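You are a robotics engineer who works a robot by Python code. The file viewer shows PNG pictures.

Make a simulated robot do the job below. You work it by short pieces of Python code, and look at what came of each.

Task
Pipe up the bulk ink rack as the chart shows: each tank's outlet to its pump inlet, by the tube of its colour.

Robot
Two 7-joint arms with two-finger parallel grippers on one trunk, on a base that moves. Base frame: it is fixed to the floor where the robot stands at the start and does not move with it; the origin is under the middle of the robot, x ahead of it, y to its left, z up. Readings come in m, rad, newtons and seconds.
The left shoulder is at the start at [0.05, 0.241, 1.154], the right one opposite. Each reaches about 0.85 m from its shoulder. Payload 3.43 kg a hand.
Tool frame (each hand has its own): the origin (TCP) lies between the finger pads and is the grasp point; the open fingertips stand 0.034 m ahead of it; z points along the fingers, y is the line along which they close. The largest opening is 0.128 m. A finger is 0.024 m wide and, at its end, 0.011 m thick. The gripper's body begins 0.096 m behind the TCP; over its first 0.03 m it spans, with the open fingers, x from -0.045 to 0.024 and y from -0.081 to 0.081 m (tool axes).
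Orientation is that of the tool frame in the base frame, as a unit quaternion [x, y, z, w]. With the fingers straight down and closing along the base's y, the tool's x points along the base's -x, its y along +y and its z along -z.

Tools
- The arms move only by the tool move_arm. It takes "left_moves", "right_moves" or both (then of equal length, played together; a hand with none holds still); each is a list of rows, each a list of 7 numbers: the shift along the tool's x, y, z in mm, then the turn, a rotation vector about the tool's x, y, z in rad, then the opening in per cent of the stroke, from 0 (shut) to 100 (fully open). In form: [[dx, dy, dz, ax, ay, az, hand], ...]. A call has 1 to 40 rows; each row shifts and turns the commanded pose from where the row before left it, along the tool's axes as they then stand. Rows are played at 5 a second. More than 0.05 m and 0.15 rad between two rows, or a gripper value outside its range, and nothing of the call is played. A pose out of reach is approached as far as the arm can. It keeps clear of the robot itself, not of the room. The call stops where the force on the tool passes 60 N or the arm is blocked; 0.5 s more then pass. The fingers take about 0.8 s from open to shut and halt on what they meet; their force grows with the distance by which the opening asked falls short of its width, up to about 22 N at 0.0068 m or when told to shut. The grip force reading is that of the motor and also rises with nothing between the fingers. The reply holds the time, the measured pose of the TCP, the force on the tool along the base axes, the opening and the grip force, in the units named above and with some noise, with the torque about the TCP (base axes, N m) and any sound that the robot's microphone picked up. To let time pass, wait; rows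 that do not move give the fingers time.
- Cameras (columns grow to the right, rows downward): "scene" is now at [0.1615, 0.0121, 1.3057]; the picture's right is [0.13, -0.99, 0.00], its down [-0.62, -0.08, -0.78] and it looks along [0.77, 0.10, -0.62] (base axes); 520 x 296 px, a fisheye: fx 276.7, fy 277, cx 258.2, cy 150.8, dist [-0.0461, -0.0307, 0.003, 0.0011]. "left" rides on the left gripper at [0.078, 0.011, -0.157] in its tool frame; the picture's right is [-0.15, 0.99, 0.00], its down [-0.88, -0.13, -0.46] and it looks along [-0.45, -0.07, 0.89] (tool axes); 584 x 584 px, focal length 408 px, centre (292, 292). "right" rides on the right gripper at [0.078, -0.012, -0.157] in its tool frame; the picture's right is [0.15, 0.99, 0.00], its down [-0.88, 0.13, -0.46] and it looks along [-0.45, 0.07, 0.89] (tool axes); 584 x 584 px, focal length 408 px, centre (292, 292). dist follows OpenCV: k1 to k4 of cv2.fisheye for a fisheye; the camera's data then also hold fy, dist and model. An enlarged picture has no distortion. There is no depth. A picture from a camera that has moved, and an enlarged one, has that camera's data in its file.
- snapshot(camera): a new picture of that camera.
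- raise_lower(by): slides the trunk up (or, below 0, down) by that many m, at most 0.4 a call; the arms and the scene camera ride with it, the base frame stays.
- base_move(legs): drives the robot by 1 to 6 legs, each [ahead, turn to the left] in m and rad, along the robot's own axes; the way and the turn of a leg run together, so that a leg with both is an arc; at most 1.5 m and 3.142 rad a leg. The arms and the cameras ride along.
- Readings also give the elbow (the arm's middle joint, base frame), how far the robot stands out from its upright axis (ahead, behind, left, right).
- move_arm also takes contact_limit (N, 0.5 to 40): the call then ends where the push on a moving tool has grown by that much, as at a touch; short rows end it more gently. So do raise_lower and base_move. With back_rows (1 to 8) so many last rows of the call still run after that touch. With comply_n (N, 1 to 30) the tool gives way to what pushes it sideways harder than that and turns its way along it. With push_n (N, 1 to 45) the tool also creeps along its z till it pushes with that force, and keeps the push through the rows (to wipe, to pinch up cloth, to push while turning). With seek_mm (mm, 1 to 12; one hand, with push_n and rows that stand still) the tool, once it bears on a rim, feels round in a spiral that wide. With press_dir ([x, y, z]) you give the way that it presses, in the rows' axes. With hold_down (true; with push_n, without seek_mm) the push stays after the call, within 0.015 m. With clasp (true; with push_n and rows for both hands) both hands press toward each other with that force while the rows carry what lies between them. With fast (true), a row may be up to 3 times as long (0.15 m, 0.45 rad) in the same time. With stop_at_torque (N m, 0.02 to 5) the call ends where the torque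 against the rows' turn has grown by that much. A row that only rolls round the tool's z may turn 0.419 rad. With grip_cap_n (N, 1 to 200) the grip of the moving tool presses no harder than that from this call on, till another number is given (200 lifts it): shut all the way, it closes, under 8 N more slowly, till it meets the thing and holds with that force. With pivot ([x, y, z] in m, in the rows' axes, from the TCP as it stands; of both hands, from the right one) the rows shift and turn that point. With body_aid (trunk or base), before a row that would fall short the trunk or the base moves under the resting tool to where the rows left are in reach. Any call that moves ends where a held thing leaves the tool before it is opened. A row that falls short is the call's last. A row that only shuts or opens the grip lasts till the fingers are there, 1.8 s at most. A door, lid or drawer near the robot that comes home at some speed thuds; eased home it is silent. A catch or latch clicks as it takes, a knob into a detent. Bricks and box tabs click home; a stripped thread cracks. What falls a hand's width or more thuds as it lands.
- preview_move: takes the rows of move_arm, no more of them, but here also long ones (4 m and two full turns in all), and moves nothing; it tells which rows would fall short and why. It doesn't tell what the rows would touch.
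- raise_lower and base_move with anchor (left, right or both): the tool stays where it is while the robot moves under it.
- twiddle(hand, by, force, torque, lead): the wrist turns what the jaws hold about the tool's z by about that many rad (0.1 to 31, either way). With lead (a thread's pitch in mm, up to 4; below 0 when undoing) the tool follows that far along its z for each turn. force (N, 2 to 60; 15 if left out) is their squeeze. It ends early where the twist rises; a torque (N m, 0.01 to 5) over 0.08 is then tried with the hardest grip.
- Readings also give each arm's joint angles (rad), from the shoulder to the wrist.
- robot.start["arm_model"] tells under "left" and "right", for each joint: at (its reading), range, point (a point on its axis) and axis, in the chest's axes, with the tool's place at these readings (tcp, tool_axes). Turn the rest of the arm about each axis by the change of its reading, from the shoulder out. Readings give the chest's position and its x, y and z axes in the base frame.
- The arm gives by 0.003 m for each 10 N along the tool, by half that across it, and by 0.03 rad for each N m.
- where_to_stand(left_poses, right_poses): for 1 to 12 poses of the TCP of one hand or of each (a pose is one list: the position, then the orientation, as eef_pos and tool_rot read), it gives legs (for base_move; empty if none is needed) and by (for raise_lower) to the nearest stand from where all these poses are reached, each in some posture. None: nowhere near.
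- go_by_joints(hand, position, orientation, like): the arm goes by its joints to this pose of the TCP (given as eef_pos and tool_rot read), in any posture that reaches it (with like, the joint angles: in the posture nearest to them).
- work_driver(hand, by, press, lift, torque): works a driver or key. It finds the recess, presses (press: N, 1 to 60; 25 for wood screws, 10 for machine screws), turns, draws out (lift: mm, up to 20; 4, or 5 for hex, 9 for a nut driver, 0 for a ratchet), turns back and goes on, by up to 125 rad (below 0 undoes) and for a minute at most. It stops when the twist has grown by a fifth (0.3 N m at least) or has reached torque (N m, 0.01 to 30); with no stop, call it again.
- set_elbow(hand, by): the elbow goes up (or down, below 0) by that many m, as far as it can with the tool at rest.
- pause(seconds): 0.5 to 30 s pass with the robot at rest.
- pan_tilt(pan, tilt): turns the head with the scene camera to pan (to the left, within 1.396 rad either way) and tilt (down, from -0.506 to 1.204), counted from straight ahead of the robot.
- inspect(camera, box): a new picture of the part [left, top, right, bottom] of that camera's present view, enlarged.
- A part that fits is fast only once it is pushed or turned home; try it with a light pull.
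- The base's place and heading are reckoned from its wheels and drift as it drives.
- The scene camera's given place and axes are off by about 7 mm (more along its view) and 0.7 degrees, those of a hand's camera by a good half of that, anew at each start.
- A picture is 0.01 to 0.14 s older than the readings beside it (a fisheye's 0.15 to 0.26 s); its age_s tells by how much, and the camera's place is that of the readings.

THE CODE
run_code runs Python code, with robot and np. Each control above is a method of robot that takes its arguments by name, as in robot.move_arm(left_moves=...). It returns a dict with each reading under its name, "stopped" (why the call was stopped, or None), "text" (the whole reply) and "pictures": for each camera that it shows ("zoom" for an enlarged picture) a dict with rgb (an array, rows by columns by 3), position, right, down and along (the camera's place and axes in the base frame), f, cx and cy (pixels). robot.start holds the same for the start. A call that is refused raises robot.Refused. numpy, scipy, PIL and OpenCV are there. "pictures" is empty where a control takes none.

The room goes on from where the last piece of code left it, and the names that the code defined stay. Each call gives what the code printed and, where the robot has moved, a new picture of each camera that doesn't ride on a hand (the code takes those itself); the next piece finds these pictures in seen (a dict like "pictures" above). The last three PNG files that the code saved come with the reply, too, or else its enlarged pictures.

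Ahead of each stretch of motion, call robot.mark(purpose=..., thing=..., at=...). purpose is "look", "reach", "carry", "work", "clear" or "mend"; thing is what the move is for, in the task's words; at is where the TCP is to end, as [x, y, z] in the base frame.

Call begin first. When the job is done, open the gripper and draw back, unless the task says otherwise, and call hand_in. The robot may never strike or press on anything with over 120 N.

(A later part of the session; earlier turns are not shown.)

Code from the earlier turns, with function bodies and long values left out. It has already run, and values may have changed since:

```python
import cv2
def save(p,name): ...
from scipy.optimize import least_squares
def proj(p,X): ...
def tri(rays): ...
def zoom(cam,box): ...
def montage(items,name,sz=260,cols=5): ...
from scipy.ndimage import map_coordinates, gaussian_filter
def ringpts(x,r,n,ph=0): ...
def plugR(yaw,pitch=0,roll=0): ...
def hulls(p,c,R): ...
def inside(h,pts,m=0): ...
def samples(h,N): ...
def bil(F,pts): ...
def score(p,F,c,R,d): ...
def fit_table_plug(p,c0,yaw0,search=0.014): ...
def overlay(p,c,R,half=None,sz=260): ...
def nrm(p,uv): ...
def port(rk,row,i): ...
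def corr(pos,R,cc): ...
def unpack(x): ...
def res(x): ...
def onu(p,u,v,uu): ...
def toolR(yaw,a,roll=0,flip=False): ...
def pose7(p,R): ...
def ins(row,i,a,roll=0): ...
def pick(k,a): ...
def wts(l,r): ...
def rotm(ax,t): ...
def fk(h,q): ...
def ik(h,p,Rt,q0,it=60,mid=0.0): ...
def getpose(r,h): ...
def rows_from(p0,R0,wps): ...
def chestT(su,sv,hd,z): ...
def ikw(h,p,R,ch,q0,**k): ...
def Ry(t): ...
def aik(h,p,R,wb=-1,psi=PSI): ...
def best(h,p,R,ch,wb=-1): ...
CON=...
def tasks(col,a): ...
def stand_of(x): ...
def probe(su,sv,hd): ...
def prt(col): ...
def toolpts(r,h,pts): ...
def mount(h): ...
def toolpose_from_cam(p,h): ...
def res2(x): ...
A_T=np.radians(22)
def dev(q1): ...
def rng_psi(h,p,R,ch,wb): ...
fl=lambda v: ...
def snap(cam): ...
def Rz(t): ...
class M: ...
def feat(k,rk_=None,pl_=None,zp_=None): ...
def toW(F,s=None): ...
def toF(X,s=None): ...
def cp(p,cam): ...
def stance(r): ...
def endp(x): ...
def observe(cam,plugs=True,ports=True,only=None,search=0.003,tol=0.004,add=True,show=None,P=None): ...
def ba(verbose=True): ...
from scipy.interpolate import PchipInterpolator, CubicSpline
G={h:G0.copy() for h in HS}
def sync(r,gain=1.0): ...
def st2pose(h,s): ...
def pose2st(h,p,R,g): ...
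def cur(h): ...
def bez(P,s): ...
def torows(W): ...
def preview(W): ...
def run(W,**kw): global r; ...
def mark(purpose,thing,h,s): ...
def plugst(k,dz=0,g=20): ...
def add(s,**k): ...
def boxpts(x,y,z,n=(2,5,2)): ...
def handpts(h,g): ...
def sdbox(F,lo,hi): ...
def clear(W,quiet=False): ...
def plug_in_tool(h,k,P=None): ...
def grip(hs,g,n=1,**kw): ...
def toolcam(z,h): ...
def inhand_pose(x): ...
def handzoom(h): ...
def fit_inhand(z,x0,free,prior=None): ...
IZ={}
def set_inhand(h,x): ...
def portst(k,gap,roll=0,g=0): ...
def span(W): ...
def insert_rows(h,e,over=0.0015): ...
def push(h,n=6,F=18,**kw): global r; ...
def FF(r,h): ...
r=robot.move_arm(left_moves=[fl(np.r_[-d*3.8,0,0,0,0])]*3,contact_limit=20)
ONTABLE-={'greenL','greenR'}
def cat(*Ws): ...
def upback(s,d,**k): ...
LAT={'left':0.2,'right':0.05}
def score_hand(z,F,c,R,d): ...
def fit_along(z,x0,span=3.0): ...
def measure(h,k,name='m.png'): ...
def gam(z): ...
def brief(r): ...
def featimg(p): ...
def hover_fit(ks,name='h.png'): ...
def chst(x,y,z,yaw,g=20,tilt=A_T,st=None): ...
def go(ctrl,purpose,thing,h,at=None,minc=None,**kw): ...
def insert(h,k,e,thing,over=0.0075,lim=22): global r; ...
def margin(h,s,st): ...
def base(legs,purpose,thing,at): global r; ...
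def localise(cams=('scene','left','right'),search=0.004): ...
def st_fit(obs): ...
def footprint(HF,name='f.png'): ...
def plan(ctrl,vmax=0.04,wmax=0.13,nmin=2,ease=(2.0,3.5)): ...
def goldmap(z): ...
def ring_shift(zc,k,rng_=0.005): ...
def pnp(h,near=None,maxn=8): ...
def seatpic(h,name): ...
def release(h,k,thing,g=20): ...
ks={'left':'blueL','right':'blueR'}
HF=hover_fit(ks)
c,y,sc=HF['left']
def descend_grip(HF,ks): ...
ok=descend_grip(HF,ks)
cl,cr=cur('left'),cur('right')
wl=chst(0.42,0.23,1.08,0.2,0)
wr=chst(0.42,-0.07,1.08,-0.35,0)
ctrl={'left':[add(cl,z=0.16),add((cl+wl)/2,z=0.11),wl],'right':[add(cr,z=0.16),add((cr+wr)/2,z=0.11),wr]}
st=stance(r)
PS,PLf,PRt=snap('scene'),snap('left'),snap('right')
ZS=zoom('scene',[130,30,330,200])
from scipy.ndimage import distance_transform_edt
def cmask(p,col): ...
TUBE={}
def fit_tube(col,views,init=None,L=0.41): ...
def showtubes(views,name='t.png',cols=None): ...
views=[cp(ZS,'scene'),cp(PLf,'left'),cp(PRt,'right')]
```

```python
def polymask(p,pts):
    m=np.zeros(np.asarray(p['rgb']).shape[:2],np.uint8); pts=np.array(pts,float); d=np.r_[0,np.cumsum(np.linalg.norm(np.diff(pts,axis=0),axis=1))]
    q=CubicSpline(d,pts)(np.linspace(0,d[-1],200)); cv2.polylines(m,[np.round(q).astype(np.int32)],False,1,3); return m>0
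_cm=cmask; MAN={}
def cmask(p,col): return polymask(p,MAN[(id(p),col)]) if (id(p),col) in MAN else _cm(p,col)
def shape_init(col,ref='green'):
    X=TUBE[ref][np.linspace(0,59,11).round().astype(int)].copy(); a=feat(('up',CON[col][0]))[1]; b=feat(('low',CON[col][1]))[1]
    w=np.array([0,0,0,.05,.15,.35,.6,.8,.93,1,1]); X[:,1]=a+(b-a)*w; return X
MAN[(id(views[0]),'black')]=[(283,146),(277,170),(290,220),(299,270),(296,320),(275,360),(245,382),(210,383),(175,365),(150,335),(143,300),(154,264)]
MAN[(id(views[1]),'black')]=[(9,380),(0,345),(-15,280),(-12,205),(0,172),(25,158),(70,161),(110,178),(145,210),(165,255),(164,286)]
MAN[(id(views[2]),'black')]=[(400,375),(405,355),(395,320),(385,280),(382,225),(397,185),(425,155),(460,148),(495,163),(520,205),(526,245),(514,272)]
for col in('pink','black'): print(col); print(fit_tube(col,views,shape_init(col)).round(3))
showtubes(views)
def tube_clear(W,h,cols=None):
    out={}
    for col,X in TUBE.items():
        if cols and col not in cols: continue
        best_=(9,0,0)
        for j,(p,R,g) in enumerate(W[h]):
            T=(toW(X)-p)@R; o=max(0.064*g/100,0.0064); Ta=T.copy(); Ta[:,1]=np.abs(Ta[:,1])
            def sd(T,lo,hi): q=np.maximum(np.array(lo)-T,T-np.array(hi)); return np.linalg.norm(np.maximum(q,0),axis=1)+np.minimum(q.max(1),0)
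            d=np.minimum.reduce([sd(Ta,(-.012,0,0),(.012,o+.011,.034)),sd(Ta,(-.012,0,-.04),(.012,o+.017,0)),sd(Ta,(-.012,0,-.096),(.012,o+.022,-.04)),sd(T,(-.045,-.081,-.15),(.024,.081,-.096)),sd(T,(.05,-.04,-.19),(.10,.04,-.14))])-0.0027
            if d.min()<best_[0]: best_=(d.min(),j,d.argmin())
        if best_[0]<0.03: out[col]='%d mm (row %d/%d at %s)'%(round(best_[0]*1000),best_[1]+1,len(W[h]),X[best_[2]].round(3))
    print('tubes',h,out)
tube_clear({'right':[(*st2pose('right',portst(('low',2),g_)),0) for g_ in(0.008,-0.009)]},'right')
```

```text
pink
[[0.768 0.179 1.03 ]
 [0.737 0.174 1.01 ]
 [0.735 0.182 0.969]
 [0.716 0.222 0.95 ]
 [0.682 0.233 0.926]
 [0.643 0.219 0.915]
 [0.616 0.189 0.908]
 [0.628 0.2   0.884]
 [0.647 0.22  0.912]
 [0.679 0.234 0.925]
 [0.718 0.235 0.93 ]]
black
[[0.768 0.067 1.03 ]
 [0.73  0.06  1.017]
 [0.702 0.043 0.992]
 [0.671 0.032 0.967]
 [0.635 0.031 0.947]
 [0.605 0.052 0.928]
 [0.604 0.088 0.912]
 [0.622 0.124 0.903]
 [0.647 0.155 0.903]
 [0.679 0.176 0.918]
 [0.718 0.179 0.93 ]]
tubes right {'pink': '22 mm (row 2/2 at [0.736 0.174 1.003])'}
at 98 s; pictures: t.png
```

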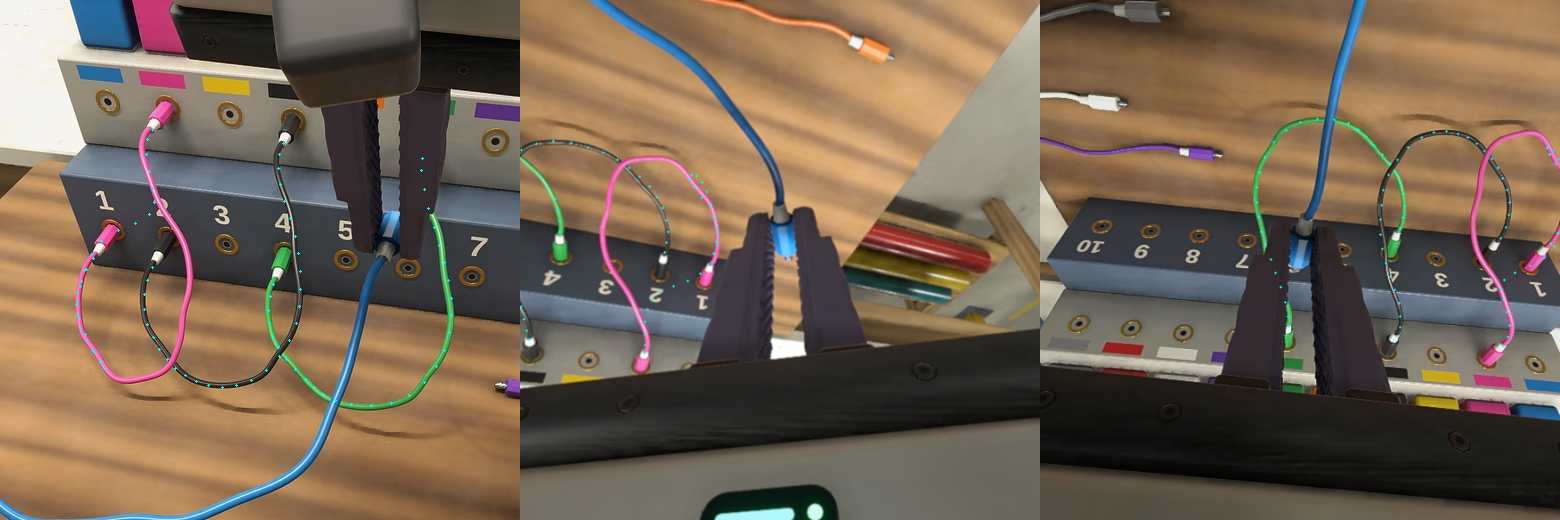

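```python
def shape_init2(col,ref):
    X=TUBE[ref][np.linspace(0,59,11).round().astype(int)].copy(); w=np.array([0,0,0,0,0,.1,.3,.6,.85,1,1])
    da=feat(('up',CON[col][0]))[1]-X[0,1]; db=feat(('low',CON[col][1]))[1]-X[-1,1]; X[:,1]+=da*(1-w)+db*w; return X
print(fit_tube('pink',views,shape_init2('pink','black')).round(3)); showtubes(views)
cl,cr=cur('left'),cur('right'); tr=portst(('low',2),0.008); tl=np.array([0.60,0.36,1.06,0.15,A_T,0,0])
ctrl={'left':[add(cl,v=0.06,u=0.02),add(tl,v=0.01),tl,tl],'right':[np.r_[0.61,0.06,1.09,0,A_T,0,0],np.r_[0.66,0.115,1.06,0,A_T,0,0],add(tr,u=-0.035,v=-0.022,z=0.03),tr]}
W=plan(ctrl); span(W); preview(W); clear(W); tube_clear(W,'right'); tube_clear(W,'left')
```

```text
[[0.768 0.179 1.03 ]
 [0.732 0.171 1.013]
 [0.706 0.147 0.99 ]
 [0.679 0.123 0.969]
 [0.643 0.118 0.949]
 [0.612 0.122 0.923]
 [0.597 0.156 0.91 ]
 [0.617 0.189 0.901]
 [0.644 0.218 0.91 ]
 [0.678 0.234 0.925]
 [0.718 0.235 0.93 ]]
tube span 0.282 0.294 0.294
preview: 10 rows; every row is in reach
clear mm {'left': {'table': 174, 'low': 182, 'up': 210, 'tank': 228, 'chart': 1000, 'plugs': 198}, 'right': {'table': 43, 'low': 19, 'up': 69, 'tank': 96, 'chart': 1000, 'plugs': 33}, 'hands': 71}
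tubes right {'pink': '-11 mm (row 9/10 at [0.697 0.136 0.982])'}
tubes left {}
at 98 s; pictures: scene, t.png
```

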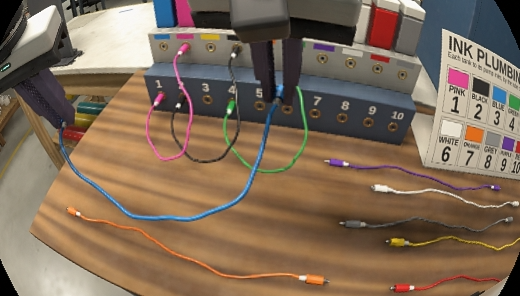

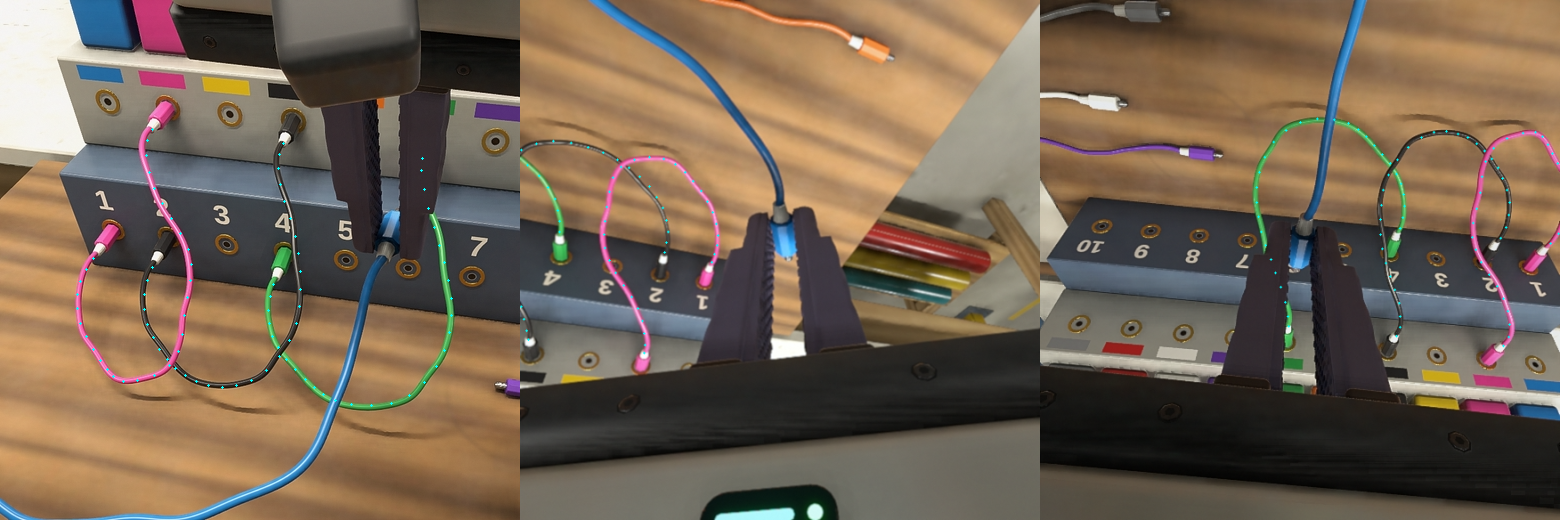

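```python
def tube_trace(W,h,col):
    X=TUBE[col]
    for j,(p,R,g) in enumerate(W[h]):
        T=(toW(X)-p)@R; o=max(0.064*g/100,0.0064); Ta=T.copy(); Ta[:,1]=np.abs(Ta[:,1])
        def sd(T,lo,hi): q=np.maximum(np.array(lo)-T,T-np.array(hi)); return np.linalg.norm(np.maximum(q,0),axis=1)+np.minimum(q.max(1),0)
        d=np.minimum.reduce([sd(Ta,(-.012,0,0),(.012,o+.011,.034)),sd(Ta,(-.012,0,-.04),(.012,o+.017,0)),sd(Ta,(-.012,0,-.096),(.012,o+.022,-.04)),sd(T,(-.045,-.081,-.15),(.024,.081,-.096))])-0.0027
        if d.min()<0.012: print('  ',col,'row',j+1,'plug at',toF(p+R@G[h]).round(3),'gap %.0f'%(d.min()*1000),'tube in tool mm',(T[d.argmin()]*1000).round(0))
ctrl={'left':[add(cl,v=0.06,u=0.02),add(tl,v=0.01),tl,tl,tl],'right':[np.r_[0.62,0.06,1.10,0,A_T,0,0],np.r_[0.70,0.09,1.08,0,A_T,0,0],np.r_[0.72,0.09,1.0,0,A_T,0,0],add(tr,u=-0.003,v=-0.035,z=0.008),tr]}
W=plan(ctrl,vmax=0.035); span(W); preview(W); clear(W); tube_clear(W,'right'); tube_trace(W,'right','pink'); tube_trace(W,'right','black'); tube_trace(W,'right','green')
```

```text
tube span 0.283 0.301 0.294
preview: 12 rows; every row is in reach
clear mm {'left': {'table': 174, 'low': 182, 'up': 210, 'tank': 228, 'chart': 1000, 'plugs': 198}, 'right': {'table': 43, 'low': 19, 'up': 69, 'tank': 96, 'chart': 1000, 'plugs': 24}, 'hands': 79}
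tubes right {'pink': '-10 mm (row 12/12 at [0.697 0.136 0.982])', 'black': '16 mm (row 8/12 at [0.724 0.057 1.012])', 'green': '22 mm (row 10/12 at [0.711 0.067 0.93 ])'}
   pink row 9 plug at [0.719 0.098 0.961] gap 10 tube in tool mm [17. 33.  7.]
   pink row 10 plug at [0.722 0.108 0.94 ] gap -3 tube in tool mm [ 12.  24. -14.]
   pink row 11 plug at [0.723 0.119 0.932] gap -9 tube in tool mm [  4.  17. -24.]
   pink row 12 plug at [0.724 0.123 0.93 ] gap -10 tube in tool mm [  4.  13. -25.]
at 98 s; pictures: scene
```

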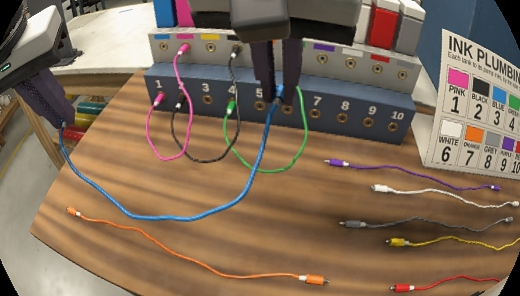

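```python
go(ctrl,'carry','blue tube','right',portst(('low',2),-0.009),vmax=0.035)
e,d,x,n=measure('right',('low',2))
save(zoom('scene',[130,30,330,200]),'c.png')
```

```text
preview: 12 rows; every row is in reach
clear mm {'left': {'table': 174, 'low': 182, 'up': 210, 'tank': 228, 'chart': 1000, 'plugs': 198}, 'right': {'table': 43, 'low': 19, 'up': 69, 'tank': 96, 'chart': 1000, 'plugs': 24}, 'hands': 79}
t 101.3 stopped: None
  left [0.599  0.3599 1.0591 0.1541 0.3797 0.0002] F [0.2 0.1 0.4] open 0.0124 grip 22.7 q [ 2.09  1.04 -1.76  1.72 -1.46  1.46 -2.62]
  right [ 0.7258  0.1253  0.9303 -0.0041  0.388  -0.001 ] F [-0.   0.4  0. ] open 0.0127 grip 22.2 q [ 1.81 -0.16 -1.88  1.02 -1.57  1.36 -1.66]
 pnp right ['l3~0.5 1.2', 'l2~0.4 0.5', 'l4~0.6 0.4', 'l1~0.7 1.1', 'l5 0.1'] [-0.3 -0.4 -0.1 -0.8  0.2 -0.4]
 in hand [-1.5  -0.4   0.48  0.    0.  ] was [-1.5  -0.4   0.48  0.    0.  ] 26
 tip - port (u,v,z) mm [-6.39  0.09  0.53] axis [ 1.     -0.0038  0.0005]
at 101 s; pictures: scene, m.png, c.png
```

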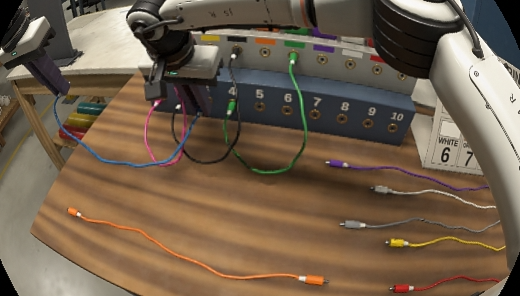

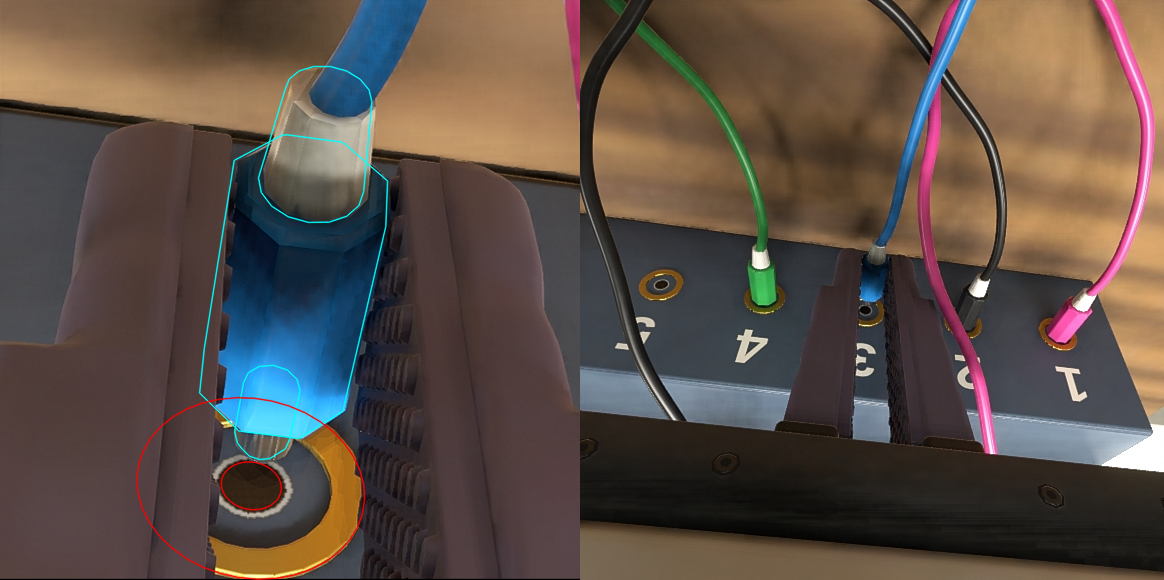

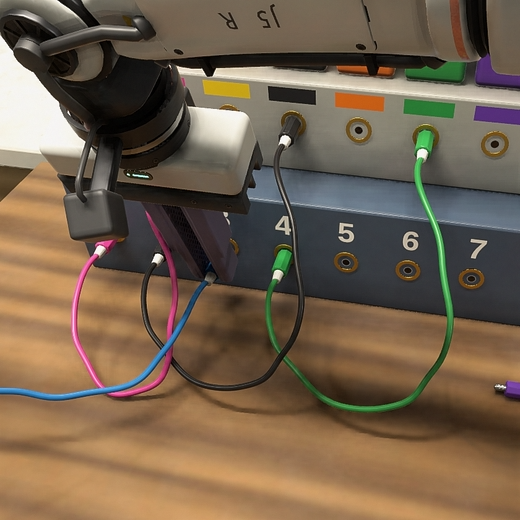

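```python
LAT['right']=-0.3
ok=insert('right',('low',2),e+[0,0.0002,0],'blue tube into pump inlet 3',over=0.008); seatpic('right','s.png')
```

```text
t 103.0 stopped: None
  left [ 0.5979  0.3587  1.0602  0.144   0.3836 -0.0005] F [-0.2  0.9 -0.8] open 0.0124 grip 21.9 q [ 2.09  1.04 -1.76  1.71 -1.46  1.46 -2.63]
  right [ 0.7426  0.1238  0.93    0.0035  0.3717 -0.0029] F [-9.  -1.3  0.5] open 0.0127 grip 21.9 q [ 1.78 -0.17 -1.88  0.92 -1.56  1.36 -1.75]
  >> heard: snap
 lag mm [ 4.6 -0.3 -0.3] snap
at 103 s; pictures: scene, s.png
```

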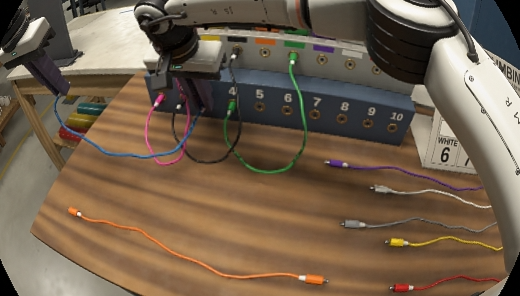

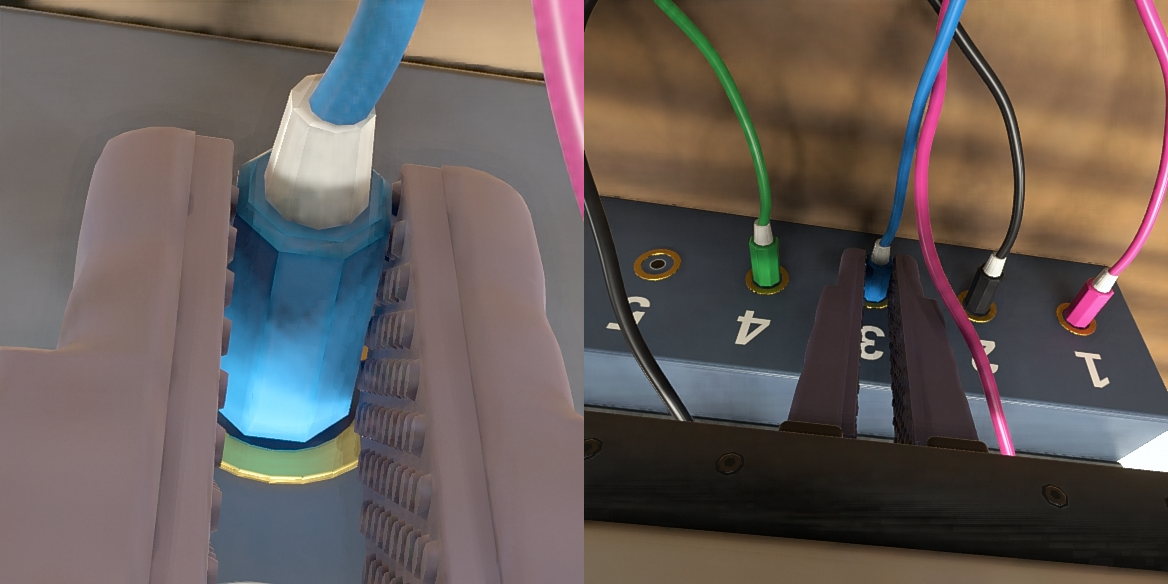

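```python
release('right',('low',2),'blue tube')
cl,cr=cur('left'),cur('right'); tl=portst(('up',0),0.008); wr=chst(0.47,-0.24,1.10,-0.6)
ctrl={'right':[upback(cr,0.12),upback(cr,0.20),add(wr,v=0.12,z=0.03,yaw=0.2),wr,wr],'left':[cl,cl,add(cl,u=0.04,v=-0.05,yaw=-0.1),add(tl,u=-0.06,v=0.005,z=0.005),tl]}
W=plan(ctrl); tube_clear(W,'right'); tube_clear(W,'left')
go(ctrl,'carry','blue tube','left',portst(('up',0),-0.009))
e,d,x,n=measure('left',('up',0))
st=stance(r)
for hd in(-0.25,-0.32,-0.4):
    s_=np.r_[st[:3],hd]; print(hd,margin('left',plugst('yellowL'),s_),'|',margin('right',plugst('yellowR'),s_))
```

```text
t 104.0 stopped: None
  left [ 0.5987  0.3585  1.0603  0.1433  0.3809 -0.0021] F [-0.6  0.3  0.5] open 0.0124 grip 22.9 q [ 2.09  1.04 -1.76  1.71 -1.46  1.46 -2.63]
  right [ 0.743   0.1221  0.9309 -0.0022  0.3837 -0.0009] F [-0.5 -0.6 -0.1] open 0.0257 grip 0.2 q [ 1.79 -0.16 -1.88  0.94 -1.57  1.35 -1.73]
tubes right {'pink': '-5 mm (row 1/15 at [0.709 0.151 0.993])', 'black': '27 mm (row 1/15 at [0.729 0.06  1.016])'}
tubes left {}
preview: 15 rows; every row is in reach
clear mm {'left': {'table': 144, 'low': 40, 'up': 22, 'tank': 49, 'chart': 1000, 'plugs': 38}, 'right': {'table': 52, 'low': 4, 'up': 54, 'tank': 81, 'chart': 1000, 'plugs': 5}, 'hands': 82}
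t 107.3 stopped: None
  left [ 0.7734  0.2336  1.0293 -0.0001  0.384  -0.0014] F [-0.9  0.1  0.2] open 0.0124 grip 21.8 q [ 1.89  0.4  -1.73  1.09 -1.44  1.32 -2.75]
  right [ 0.6928 -0.1919  1.1002 -0.2947  0.3827  0.0048] F [-0.5  0.2  0.7] open 0.0257 grip 0.1 q [ 2.26  0.76 -1.76  1.88 -1.4   1.74 -1.49]
 pnp left ['u1~0.6 0.2', 'u2~0.6 0.3', 'l1~0.5 0.9', 'u3 0.1', 'l2~0.8 2.2', 'l3~0.5 0.1', 'u4~0.8 0.5', 'l4~0.7 0.6'] [ 0.8 -0.5  0.1  0.   0.  -0.3]
 in hand [ 0.6   0.2  -0.27  0.    0.  ] was [ 0.7   0.2  -0.27  0.    0.  ] 34
 tip - port (u,v,z) mm [-8.93 -2.08 -0.41] axis [ 1.      0.0007 -0.0015]
-0.25 D 0.545 m 0.05 psi 1.5 | D 0.443 m 0.50 psi 1.7
-0.32 D 0.532 m 0.14 psi 1.7 | D 0.458 m 0.55 psi 1.8
-0.4 D 0.515 m 0.23 psi 1.8 | D 0.475 m 0.55 psi 1.8
at 107 s; pictures: scene, m.png
```

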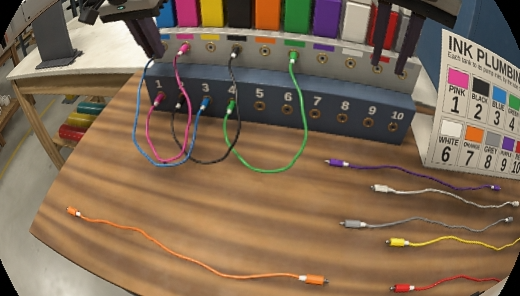

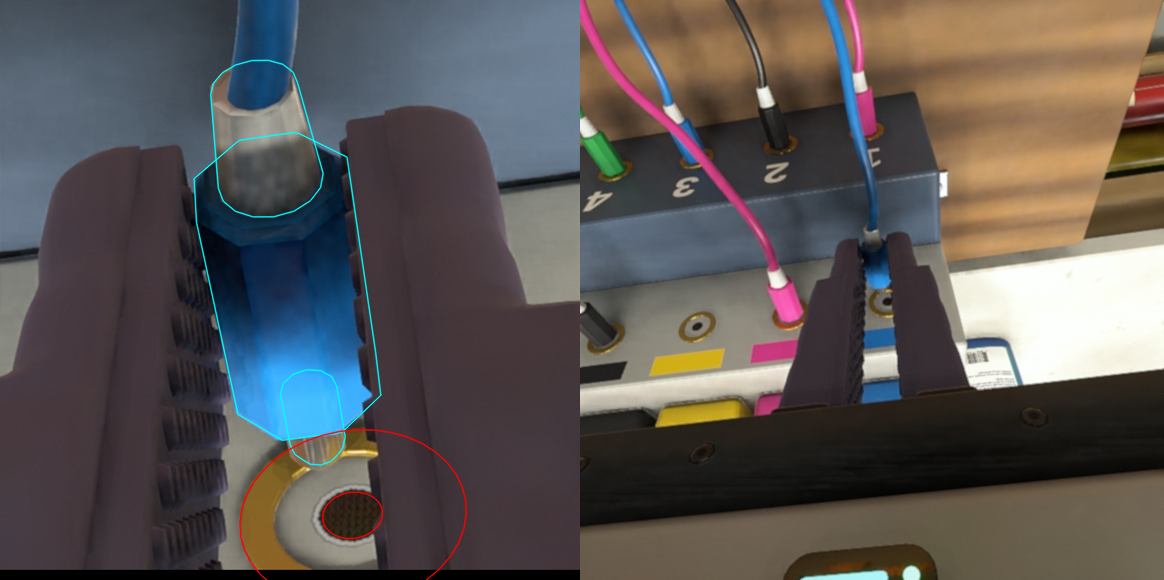

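```python
ok=insert('left',('up',0),e,'blue tube into the blue tank outlet',over=0.008); seatpic('left','s.png')
```

```text
t 108.9 stopped: None
  left [0.7909 0.236  1.031  0.0039 0.3597 0.0002] F [-14.7  -0.4   1.8] open 0.0124 grip 21.7 q [ 1.86  0.3  -1.72  0.89 -1.42  1.36 -2.85]
  right [ 0.6918 -0.1917  1.101  -0.2967  0.3847  0.0053] F [-1.2 -0.8  0.5] open 0.0257 grip 0.1 q [ 2.26  0.76 -1.76  1.88 -1.4   1.74 -1.49]
  >> heard: snap
 lag mm [ 7.8  0.8 -0.9] snap
at 109 s; pictures: scene, s.png
```

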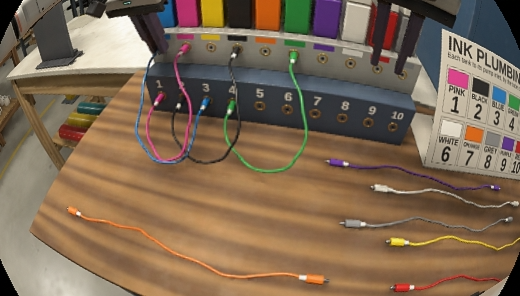

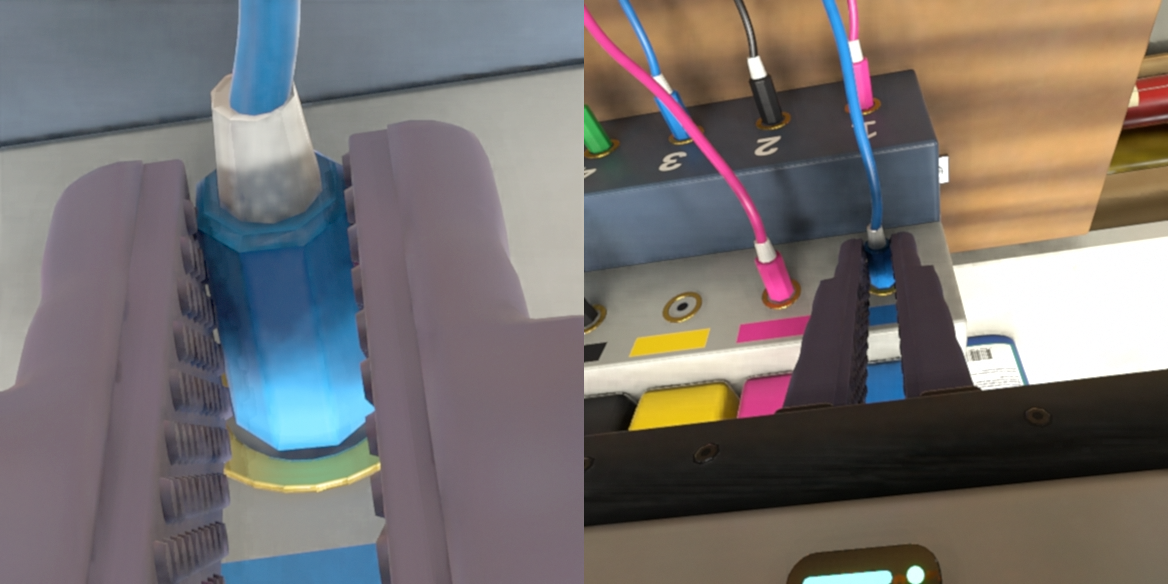

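```python
release('left',('up',0),'blue tube')
cl,cr=cur('left'),cur('right'); wl=chst(0.40,0.14,1.08,1.1); wr=chst(0.48,-0.30,1.10,-0.8)
go({'left':[upback(cl,0.09),add(wl,u=0.09,v=0.07,z=0.04,yaw=-0.7),wl],'right':[cr,wr,wr]},'reach','yellow tube','left')
base([[0,-0.36-stance(r)[3]]],'reach','yellow tube',toW(feat('yellowR'))+[0,0,0.03])
M.st[M.s]=M.st[M.s]+[-0.002,-0.002,0.014]
```

```text
t 109.7 stopped: None
  left [ 0.7902  0.2363  1.0315  0.0014  0.3897 -0.0042] F [-1.4  0.3  0.1] open 0.0255 grip 0.0 q [ 1.87  0.35 -1.72  0.97 -1.44  1.33 -2.81]
  right [ 0.692  -0.1927  1.1003 -0.2971  0.3828  0.0033] F [0.4 0.7 0.8] open 0.0257 grip 0.0 q [ 2.26  0.76 -1.76  1.88 -1.4   1.74 -1.49]
preview: 15 rows; every row is in reach
clear mm {'left': {'table': 153, 'low': 49, 'up': 8, 'tank': 35, 'chart': 1000, 'plugs': 5}, 'right': {'table': 213, 'low': 114, 'up': 74, 'tank': 83, 'chart': 1000, 'plugs': 149}, 'hands': 134}
t 113.1 stopped: None
  left [ 0.5142  0.1489  1.0815  1.401   0.3901 -0.0002] F [-0.4  0.2  0.5] open 0.0255 grip 0.0 q [ 2.33  0.37 -1.82  1.84 -1.13  1.75 -0.71]
  right [ 0.723  -0.2449  1.1008 -0.5026  0.379  -0.0005] F [-0.6  0.  -0.4] open 0.0257 grip 0.0 q [ 2.27  0.83 -1.83  1.8  -1.44  1.78 -1.46]
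t 115.3 stopped: None
  left [ 0.5971 -0.1061  1.081   0.7494  0.3888  0.0021] F [-0.7 -0.1  0.6] open 0.0255 grip 0.1 q [ 2.33  0.37 -1.82  1.84 -1.13  1.76 -0.71]
  right [ 0.5234 -0.5487  1.1007 -1.1495  0.3799 -0.0012] F [ 0.1 -0.1  0. ] open 0.0257 grip 0.2 q [ 2.27  0.83 -1.83  1.8  -1.44  1.78 -1.46]
stance [ 0.1736 -0.1014  1.1538 -0.3488]
at 115 s; pictures: scene
```

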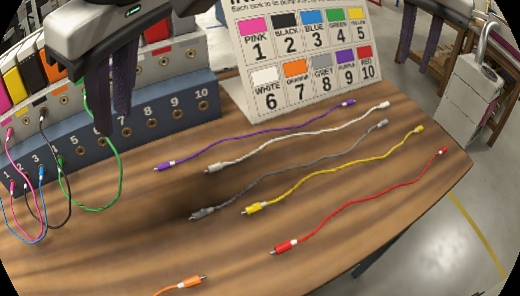

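```python
def localise(cams=('scene','left','right'),search=0.006):
    import io,contextlib
    got=[]; buf=io.StringIO()
    with contextlib.redirect_stdout(buf):
        for i,c in enumerate(cams):
            _,g=observe(c,search=search if i==0 else 0.002,tol=0.014 if i==0 else 0.005,add=False); got+=g
            if i==0: st_fit(g)
    # stance only, each picture with its own small pose error
    vs=sorted({o[0] for o in got})
    def rs_(x):
        out=[]
        for cam,pos,R,k,uv,_ in got:
            vn=x[3+6*vs.index(cam):][:6]; p2,R2=corr(pos,R,M.cc[cam]+vn); c=R2@(feat(k)@Rz(x[2]).T+np.r_[x[:2],0]-p2); out+=list((c[:2]/c[2]-uv)/0.0005)
        return np.r_[out,(x[:3]-M.st[M.s])/0.05,x[3:]/np.tile([.0006]*3+[.0015]*3,len(vs))]
    so=least_squares(rs_,np.r_[M.st[M.s],np.zeros(6*len(vs))],x_scale=0.001,loss='soft_l1'); M.st[M.s]=so.x[:3]; q=rs_(so.x)[:2*len(got)].reshape(-1,2)
    print({c:sum(o[0]==c for o in got) for c in vs},'st',M.st[M.s],'rms',np.sqrt((q**2).mean()).round(2),[(o[0],o[3],t.round(1)) for o,t in zip(got,q) if np.abs(t).max()>2.5],'stance',stance(r))
localise()
cl,cr=cur('left'),cur('right'); hl,hr=plugst('yellowL',0.04,18),plugst('yellowR',0.04,18)
go({'left':[add(hl,z=0.13,v=0.05,yaw=-0.2),add(hl,z=0.05),hl],'right':[add(hr,z=0.13,v=0.02,yaw=0.1),add(hr,z=0.05),hr]},'reach','yellow tube','right',plugst('yellowR'))
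ks={'left':'yellowL','right':'yellowR'}; HF=hover_fit(ks); footprint(HF)
```

```text
{'left': 11, 'right': 5, 'scene': 20} st [ 0.0038 -0.0001  0.1983] rms 0.25 [] stance [ 0.1729 -0.1024  1.1538 -0.3615]
preview: 11 rows; every row is in reach
clear mm {'left': {'table': 41, 'low': 167, 'up': 189, 'tank': 189, 'chart': 171, 'plugs': 176}, 'right': {'table': 41, 'low': 333, 'up': 321, 'tank': 310, 'chart': 163, 'plugs': 482}, 'hands': 88}
t 117.9 stopped: None
  left [ 0.5184 -0.2686  0.9259  1.574   0.3902 -0.0037] F [-0.1  0.1  0.1] open 0.0235 grip 0.0 q [ 2.   -0.28 -2.03  1.21 -0.92  1.62  0.08]
  right [ 0.5188 -0.7133  0.9265 -1.5886  0.3843  0.0009] F [ 0.4 -0.4  0.5] open 0.0229 grip 0.1 q [ 1.95  0.95 -2.04  1.53 -1.72  1.5  -1.35]
left yellowL plug-model mm [-0.3 -2.6  0. ] -0.003 score 61 cam-cmd [-0.7 -1.7 -0.7  0.9  2.6  0.2]
right yellowR plug-model mm [-0.  -1.1  0. ] 0.017 score 60 cam-cmd [-0.9 -0.4  0.3 -1.3  0.5  0.2]
at 118 s; pictures: scene, h.png, f.png
```

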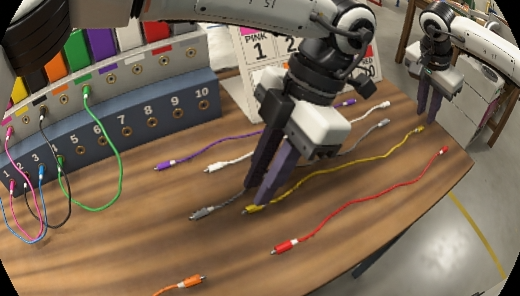

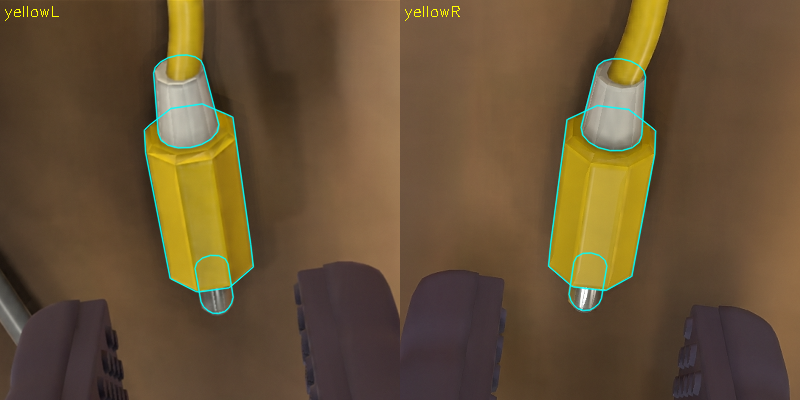

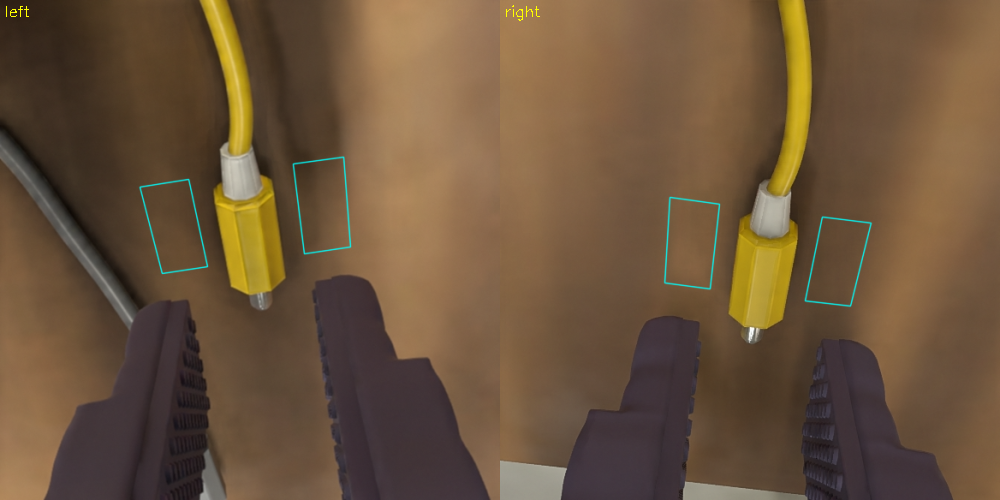

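```python
st=stance(r)
for hd in(0.15,0.2,0.25):
    s_=np.r_[st[:3],hd]; print(hd,'yellow',margin('left',portst(('up',2),-0.017),s_),'|',margin('right',portst(('low',4),-0.017),s_),'orange pick',margin('left',plugst('orangeL'),s_),'|',margin('right',plugst('orangeR'),s_),'ins',margin('left',portst(('up',4),-0.017),s_),'|',margin('right',portst(('low',6),-0.017),s_))
ok=descend_grip(HF,ks); assert ok
cl,cr=cur('left'),cur('right'); wl=chst(0.43,0.17,1.09,0.3,0); wr=chst(0.42,-0.13,1.09,-0.3,0)
ctrl={'left':[add(cl,z=0.16),add((cl+wl)/2,z=0.11),wl],'right':[add(cr,z=0.16),add((cr+wr)/2,z=0.11),wr]}
span(plan(ctrl)); go(ctrl,'carry','yellow tube','right')
```

```text
0.15 yellow D 0.525 m 0.52 psi 1.7 | D 0.519 m 0.44 psi 1.6 orange pick D 0.269 m 0.15 psi 1.6 | D 0.356 m 0.45 psi 2.0 ins D 0.541 m 0.55 psi 1.7 | D 0.452 m 0.70 psi 1.9
0.2 yellow D 0.537 m 0.48 psi 1.7 | D 0.507 m 0.51 psi 1.7 orange pick D 0.281 m 0.19 psi 1.7 | D 0.346 m 0.44 psi 2.0 ins D 0.553 m 0.46 psi 1.7 | D 0.440 m 0.69 psi 1.9
0.25 yellow D 0.549 m 0.43 psi 1.7 | D 0.495 m 0.57 psi 1.8 orange pick D 0.293 m 0.24 psi 1.7 | D 0.336 m 0.41 psi 1.9 ins D 0.565 m 0.37 psi 1.7 | D 0.428 m 0.67 psi 1.9
t 119.3 stopped: None
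  left [ 0.5167 -0.2707  0.8887  1.575   0.382   0.0027] F [-0.2  0.5  0.2] open 0.0235 grip 0.1 q [ 1.91 -0.28 -2.04  1.22 -0.99  1.57  0.1 ]
  right [ 0.5174 -0.7134  0.8879 -1.5677  0.3842 -0.0031] F [-1.  -0.2 -0.8] open 0.0229 grip 0.0 q [ 1.87  0.95 -2.06  1.54 -1.77  1.42 -1.34]
t 120.0 stopped: None
  left [ 0.5166 -0.2707  0.8887  1.575   0.382   0.0027] F [ 1.  -0.2  0.1] open 0.0126 grip 21.8 q [ 1.91 -0.28 -2.04  1.22 -0.99  1.57  0.1 ]
  right [ 0.5174 -0.7135  0.8879 -1.5657  0.3847 -0.0006] F [-0.  -0.7 -0.5] open 0.0129 grip 21.6 q [ 1.87  0.95 -2.06  1.54 -1.77  1.42 -1.34]
left in hand [ 1.4   0.2  -1.25  0.    0.  ] 37 z 0.8897 0.8887 0.8887
right in hand [ 0.8  -0.3   0.15  0.    0.  ] 33 z 0.8871 0.8879 0.8879
tube span 0.4 0.4 0.287
preview: 17 rows; every row is in reach
clear mm {'left': {'table': 12, 'low': 155, 'up': 162, 'tank': 187, 'chart': 157, 'plugs': 140}, 'right': {'table': 11, 'low': 253, 'up': 279, 'tank': 266, 'chart': 156, 'plugs': 370}, 'hands': 51}
t 124.0 stopped: None
  left [ 0.6372 -0.0964  1.089  -0.0604  0.3831 -0.0043] F [ 0.6  0.4 -0.1] open 0.0126 grip 21.7 q [ 2.2   0.7  -1.62  2.05 -1.36  1.7  -1.52]
  right [ 0.5208 -0.3725  1.0886 -0.661   0.3867  0.0001] F [-0.1 -0.5  0.7] open 0.0129 grip 21.6 q [ 2.24  0.57 -1.65  2.02 -1.32  1.64 -1.43]
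at 124 s; pictures: scene, g.png
```

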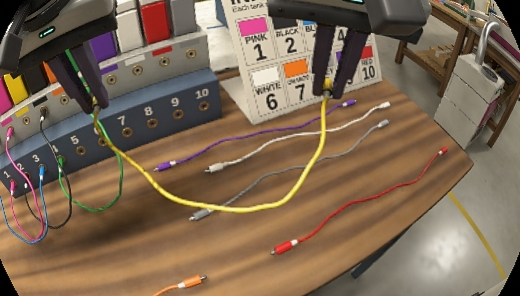

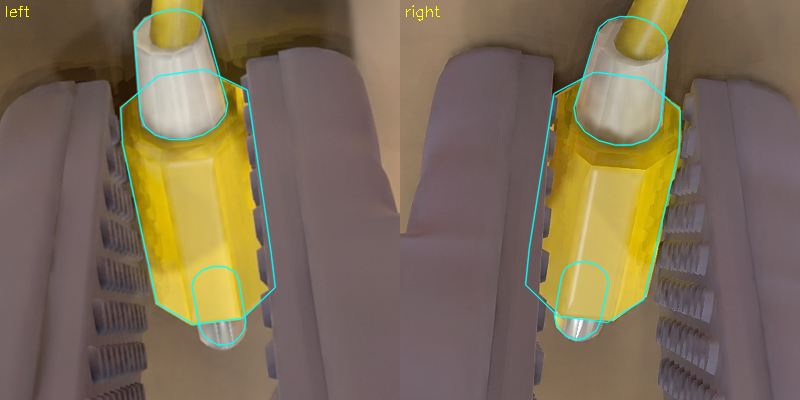

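```python
base([[0,0.245-stance(r)[3]]],'carry','yellow tube',st2pose('right',portst(('low',4),-0.009))[0])
M.st[M.s]=M.st[M.s]+[0.001,0.001,-0.01]
localise()
def tubeviews(box):
    PS,PLf,PRt=zoom('scene',box),snap('left'),snap('right'); return [cp(PS,'scene'),cp(PLf,'left'),cp(PRt,'right')]
def refit(col,views): return fit_tube(col,views,TUBE[col][np.linspace(0,59,11).round().astype(int)])
views=tubeviews([130,30,330,200]); print(refit('green',views).round(3)); showtubes(views,cols=('green','black'))
cl,cr=cur('left'),cur('right'); tr=portst(('low',4),0.008); tl=np.array([0.60,0.25,1.07,0.15,A_T,0,0])
ctrl={'left':[add(cl,v=0.04,u=0.02),add(tl,v=0.01),tl,tl,tl],'right':[np.r_[0.63,-0.05,1.09,0,A_T,0,0],np.r_[0.70,-0.015,1.06,0,A_T,0,0],np.r_[0.72,-0.012,0.99,0,A_T,0,0],add(tr,u=-0.003,v=-0.02,z=0.008),tr]}
W=plan(ctrl,vmax=0.035); span(W); preview(W); clear(W); tube_clear(W,'right'); tube_trace(W,'right','black'); tube_trace(W,'right','green')
```

```text
t 126.1 stopped: None
  left [ 0.5535  0.1607  1.0893  0.5325  0.3827 -0.0021] F [ 0.2 -0.1 -0.1] open 0.0126 grip 22.3 q [ 2.2   0.7  -1.62  2.05 -1.36  1.7  -1.52]
  right [ 0.6121 -0.1326  1.0891 -0.0714  0.3874  0.0016] F [ 0.3  0.5 -0.7] open 0.0129 grip 21.6 q [ 2.24  0.58 -1.65  2.02 -1.32  1.65 -1.43]
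stance [ 0.174  -0.1031  1.1525  0.229 ]
{'left': 4, 'right': 9, 'scene': 18} st [0.005  0.0018 0.1835] rms 0.34 [] stance [ 0.1739 -0.1021  1.1525  0.2437]
[[ 0.768 -0.045  1.03 ]
 [ 0.728 -0.053  1.023]
 [ 0.696 -0.07   1.004]
 [ 0.664 -0.082  0.981]
 [ 0.632 -0.083  0.956]
 [ 0.607 -0.063  0.932]
 [ 0.602 -0.025  0.917]
 [ 0.621  0.01   0.907]
 [ 0.646  0.041  0.913]
 [ 0.678  0.063  0.922]
 [ 0.718  0.067  0.93 ]]
tube span 0.282 0.302 0.3
preview: 11 rows; every row is in reach
clear mm {'left': {'table': 185, 'low': 170, 'up': 195, 'tank': 221, 'chart': 1000, 'plugs': 163}, 'right': {'table': 44, 'low': 22, 'up': 72, 'tank': 99, 'chart': 1000, 'plugs': 38}, 'hands': 72}
tubes right {'black': '-1 mm (row 11/11 at [0.686 0.036 0.978])', 'green': '22 mm (row 6/11 at [ 0.716 -0.058  1.017])'}
   black row 9 plug at [0.721 0.    0.944] gap 10 tube in tool mm [ 17.  35. -11.]
   black row 10 plug at [0.723 0.007 0.933] gap 2 tube in tool mm [ 14.  28. -22.]
   black row 11 plug at [0.724 0.011 0.93 ] gap -1 tube in tool mm [ 14.  24. -24.]
at 126 s; pictures: scene, t.png
```

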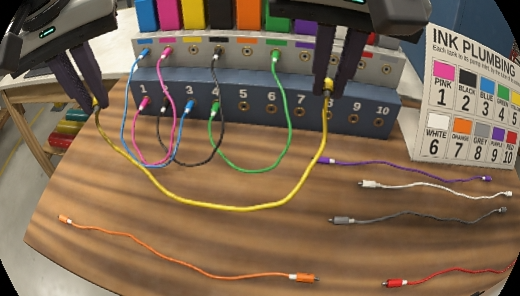

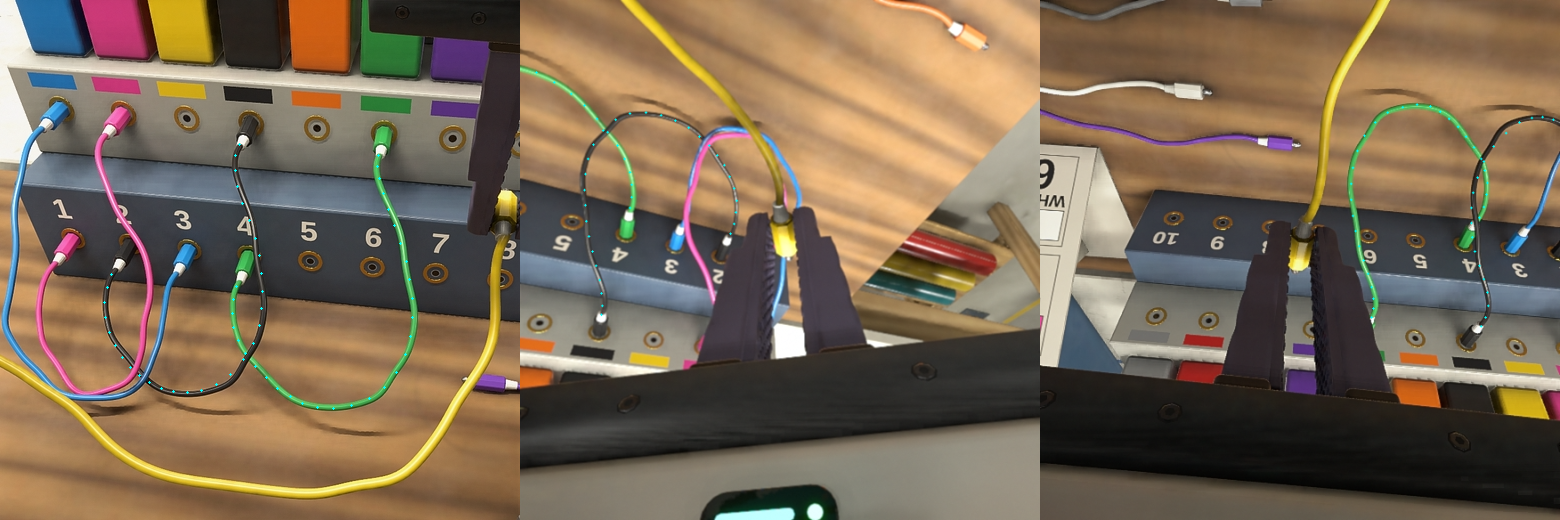

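```python
go(ctrl,'carry','yellow tube','right',portst(('low',4),-0.009),vmax=0.035)
e,d,x,n=measure('right',('low',4))
```

```text
preview: 11 rows; every row is in reach
clear mm {'left': {'table': 185, 'low': 170, 'up': 195, 'tank': 221, 'chart': 1000, 'plugs': 163}, 'right': {'table': 44, 'low': 22, 'up': 72, 'tank': 99, 'chart': 1000, 'plugs': 38}, 'hands': 72}
t 128.7 stopped: None
  left [0.5981 0.2502 1.0707 0.1525 0.386  0.0019] F [-0.3  0.1  0.3] open 0.0126 grip 22.1 q [ 2.06  0.96 -1.61  1.92 -1.48  1.56 -2.26]
  right [0.7235 0.0115 0.9294 0.0007 0.3864 0.0027] F [-0.3  0.1 -0.1] open 0.0129 grip 21.9 q [ 1.86  0.16 -1.86  1.48 -1.66  1.35 -1.56]
 pnp right ['l5~0.5 1.1', 'l6 0.6', 'l4~0.4 0.4', 'l7 0.3', 'l3~0.6 0.8', 'l2~0.7 0.9'] [ 0.6  1.  -0.2  0.4  0.1 -0.2]
 in hand [ 0.8  -0.3   0.15  0.    0.  ] was [ 0.8  -0.3   0.15  0.    0.  ] 27
 tip - port (u,v,z) mm [-8.03  0.03 -0.63] axis [ 0.9999 -0.002   0.0033]
at 129 s; pictures: scene, m.png
```

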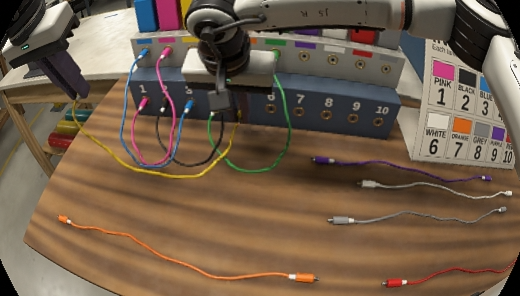

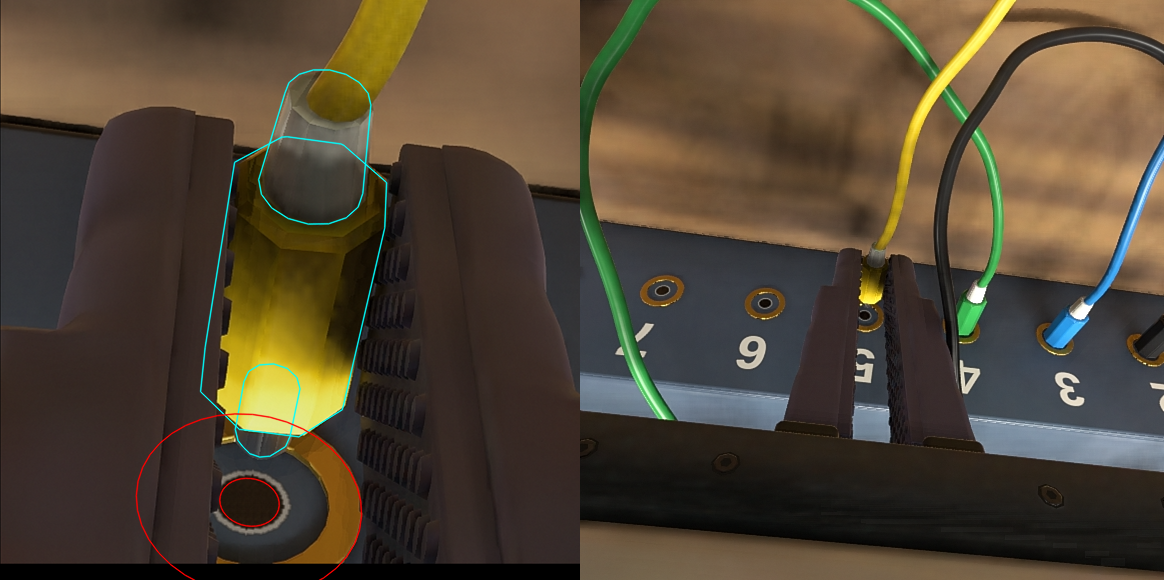

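```python
ok=insert('right',('low',4),e,'yellow tube into pump inlet 5',over=0.008); seatpic('right','s.png')
```

```text
t 130.1 stopped: None
  left [0.5979 0.2497 1.0714 0.1547 0.3882 0.0011] F [ 0.2 -0.3 -0.2] open 0.0126 grip 22.1 q [ 2.06  0.96 -1.61  1.92 -1.48  1.56 -2.26]
  right [ 0.7405  0.0128  0.9305 -0.0005  0.3714 -0.0018] F [-13.   -2.2   2. ] open 0.013 grip 22.2 q [ 1.84  0.15 -1.86  1.39 -1.64  1.35 -1.65]
  >> heard: snap
 lag mm [ 7.7 -1.6 -0. ] snap
at 130 s; pictures: scene, s.png
```

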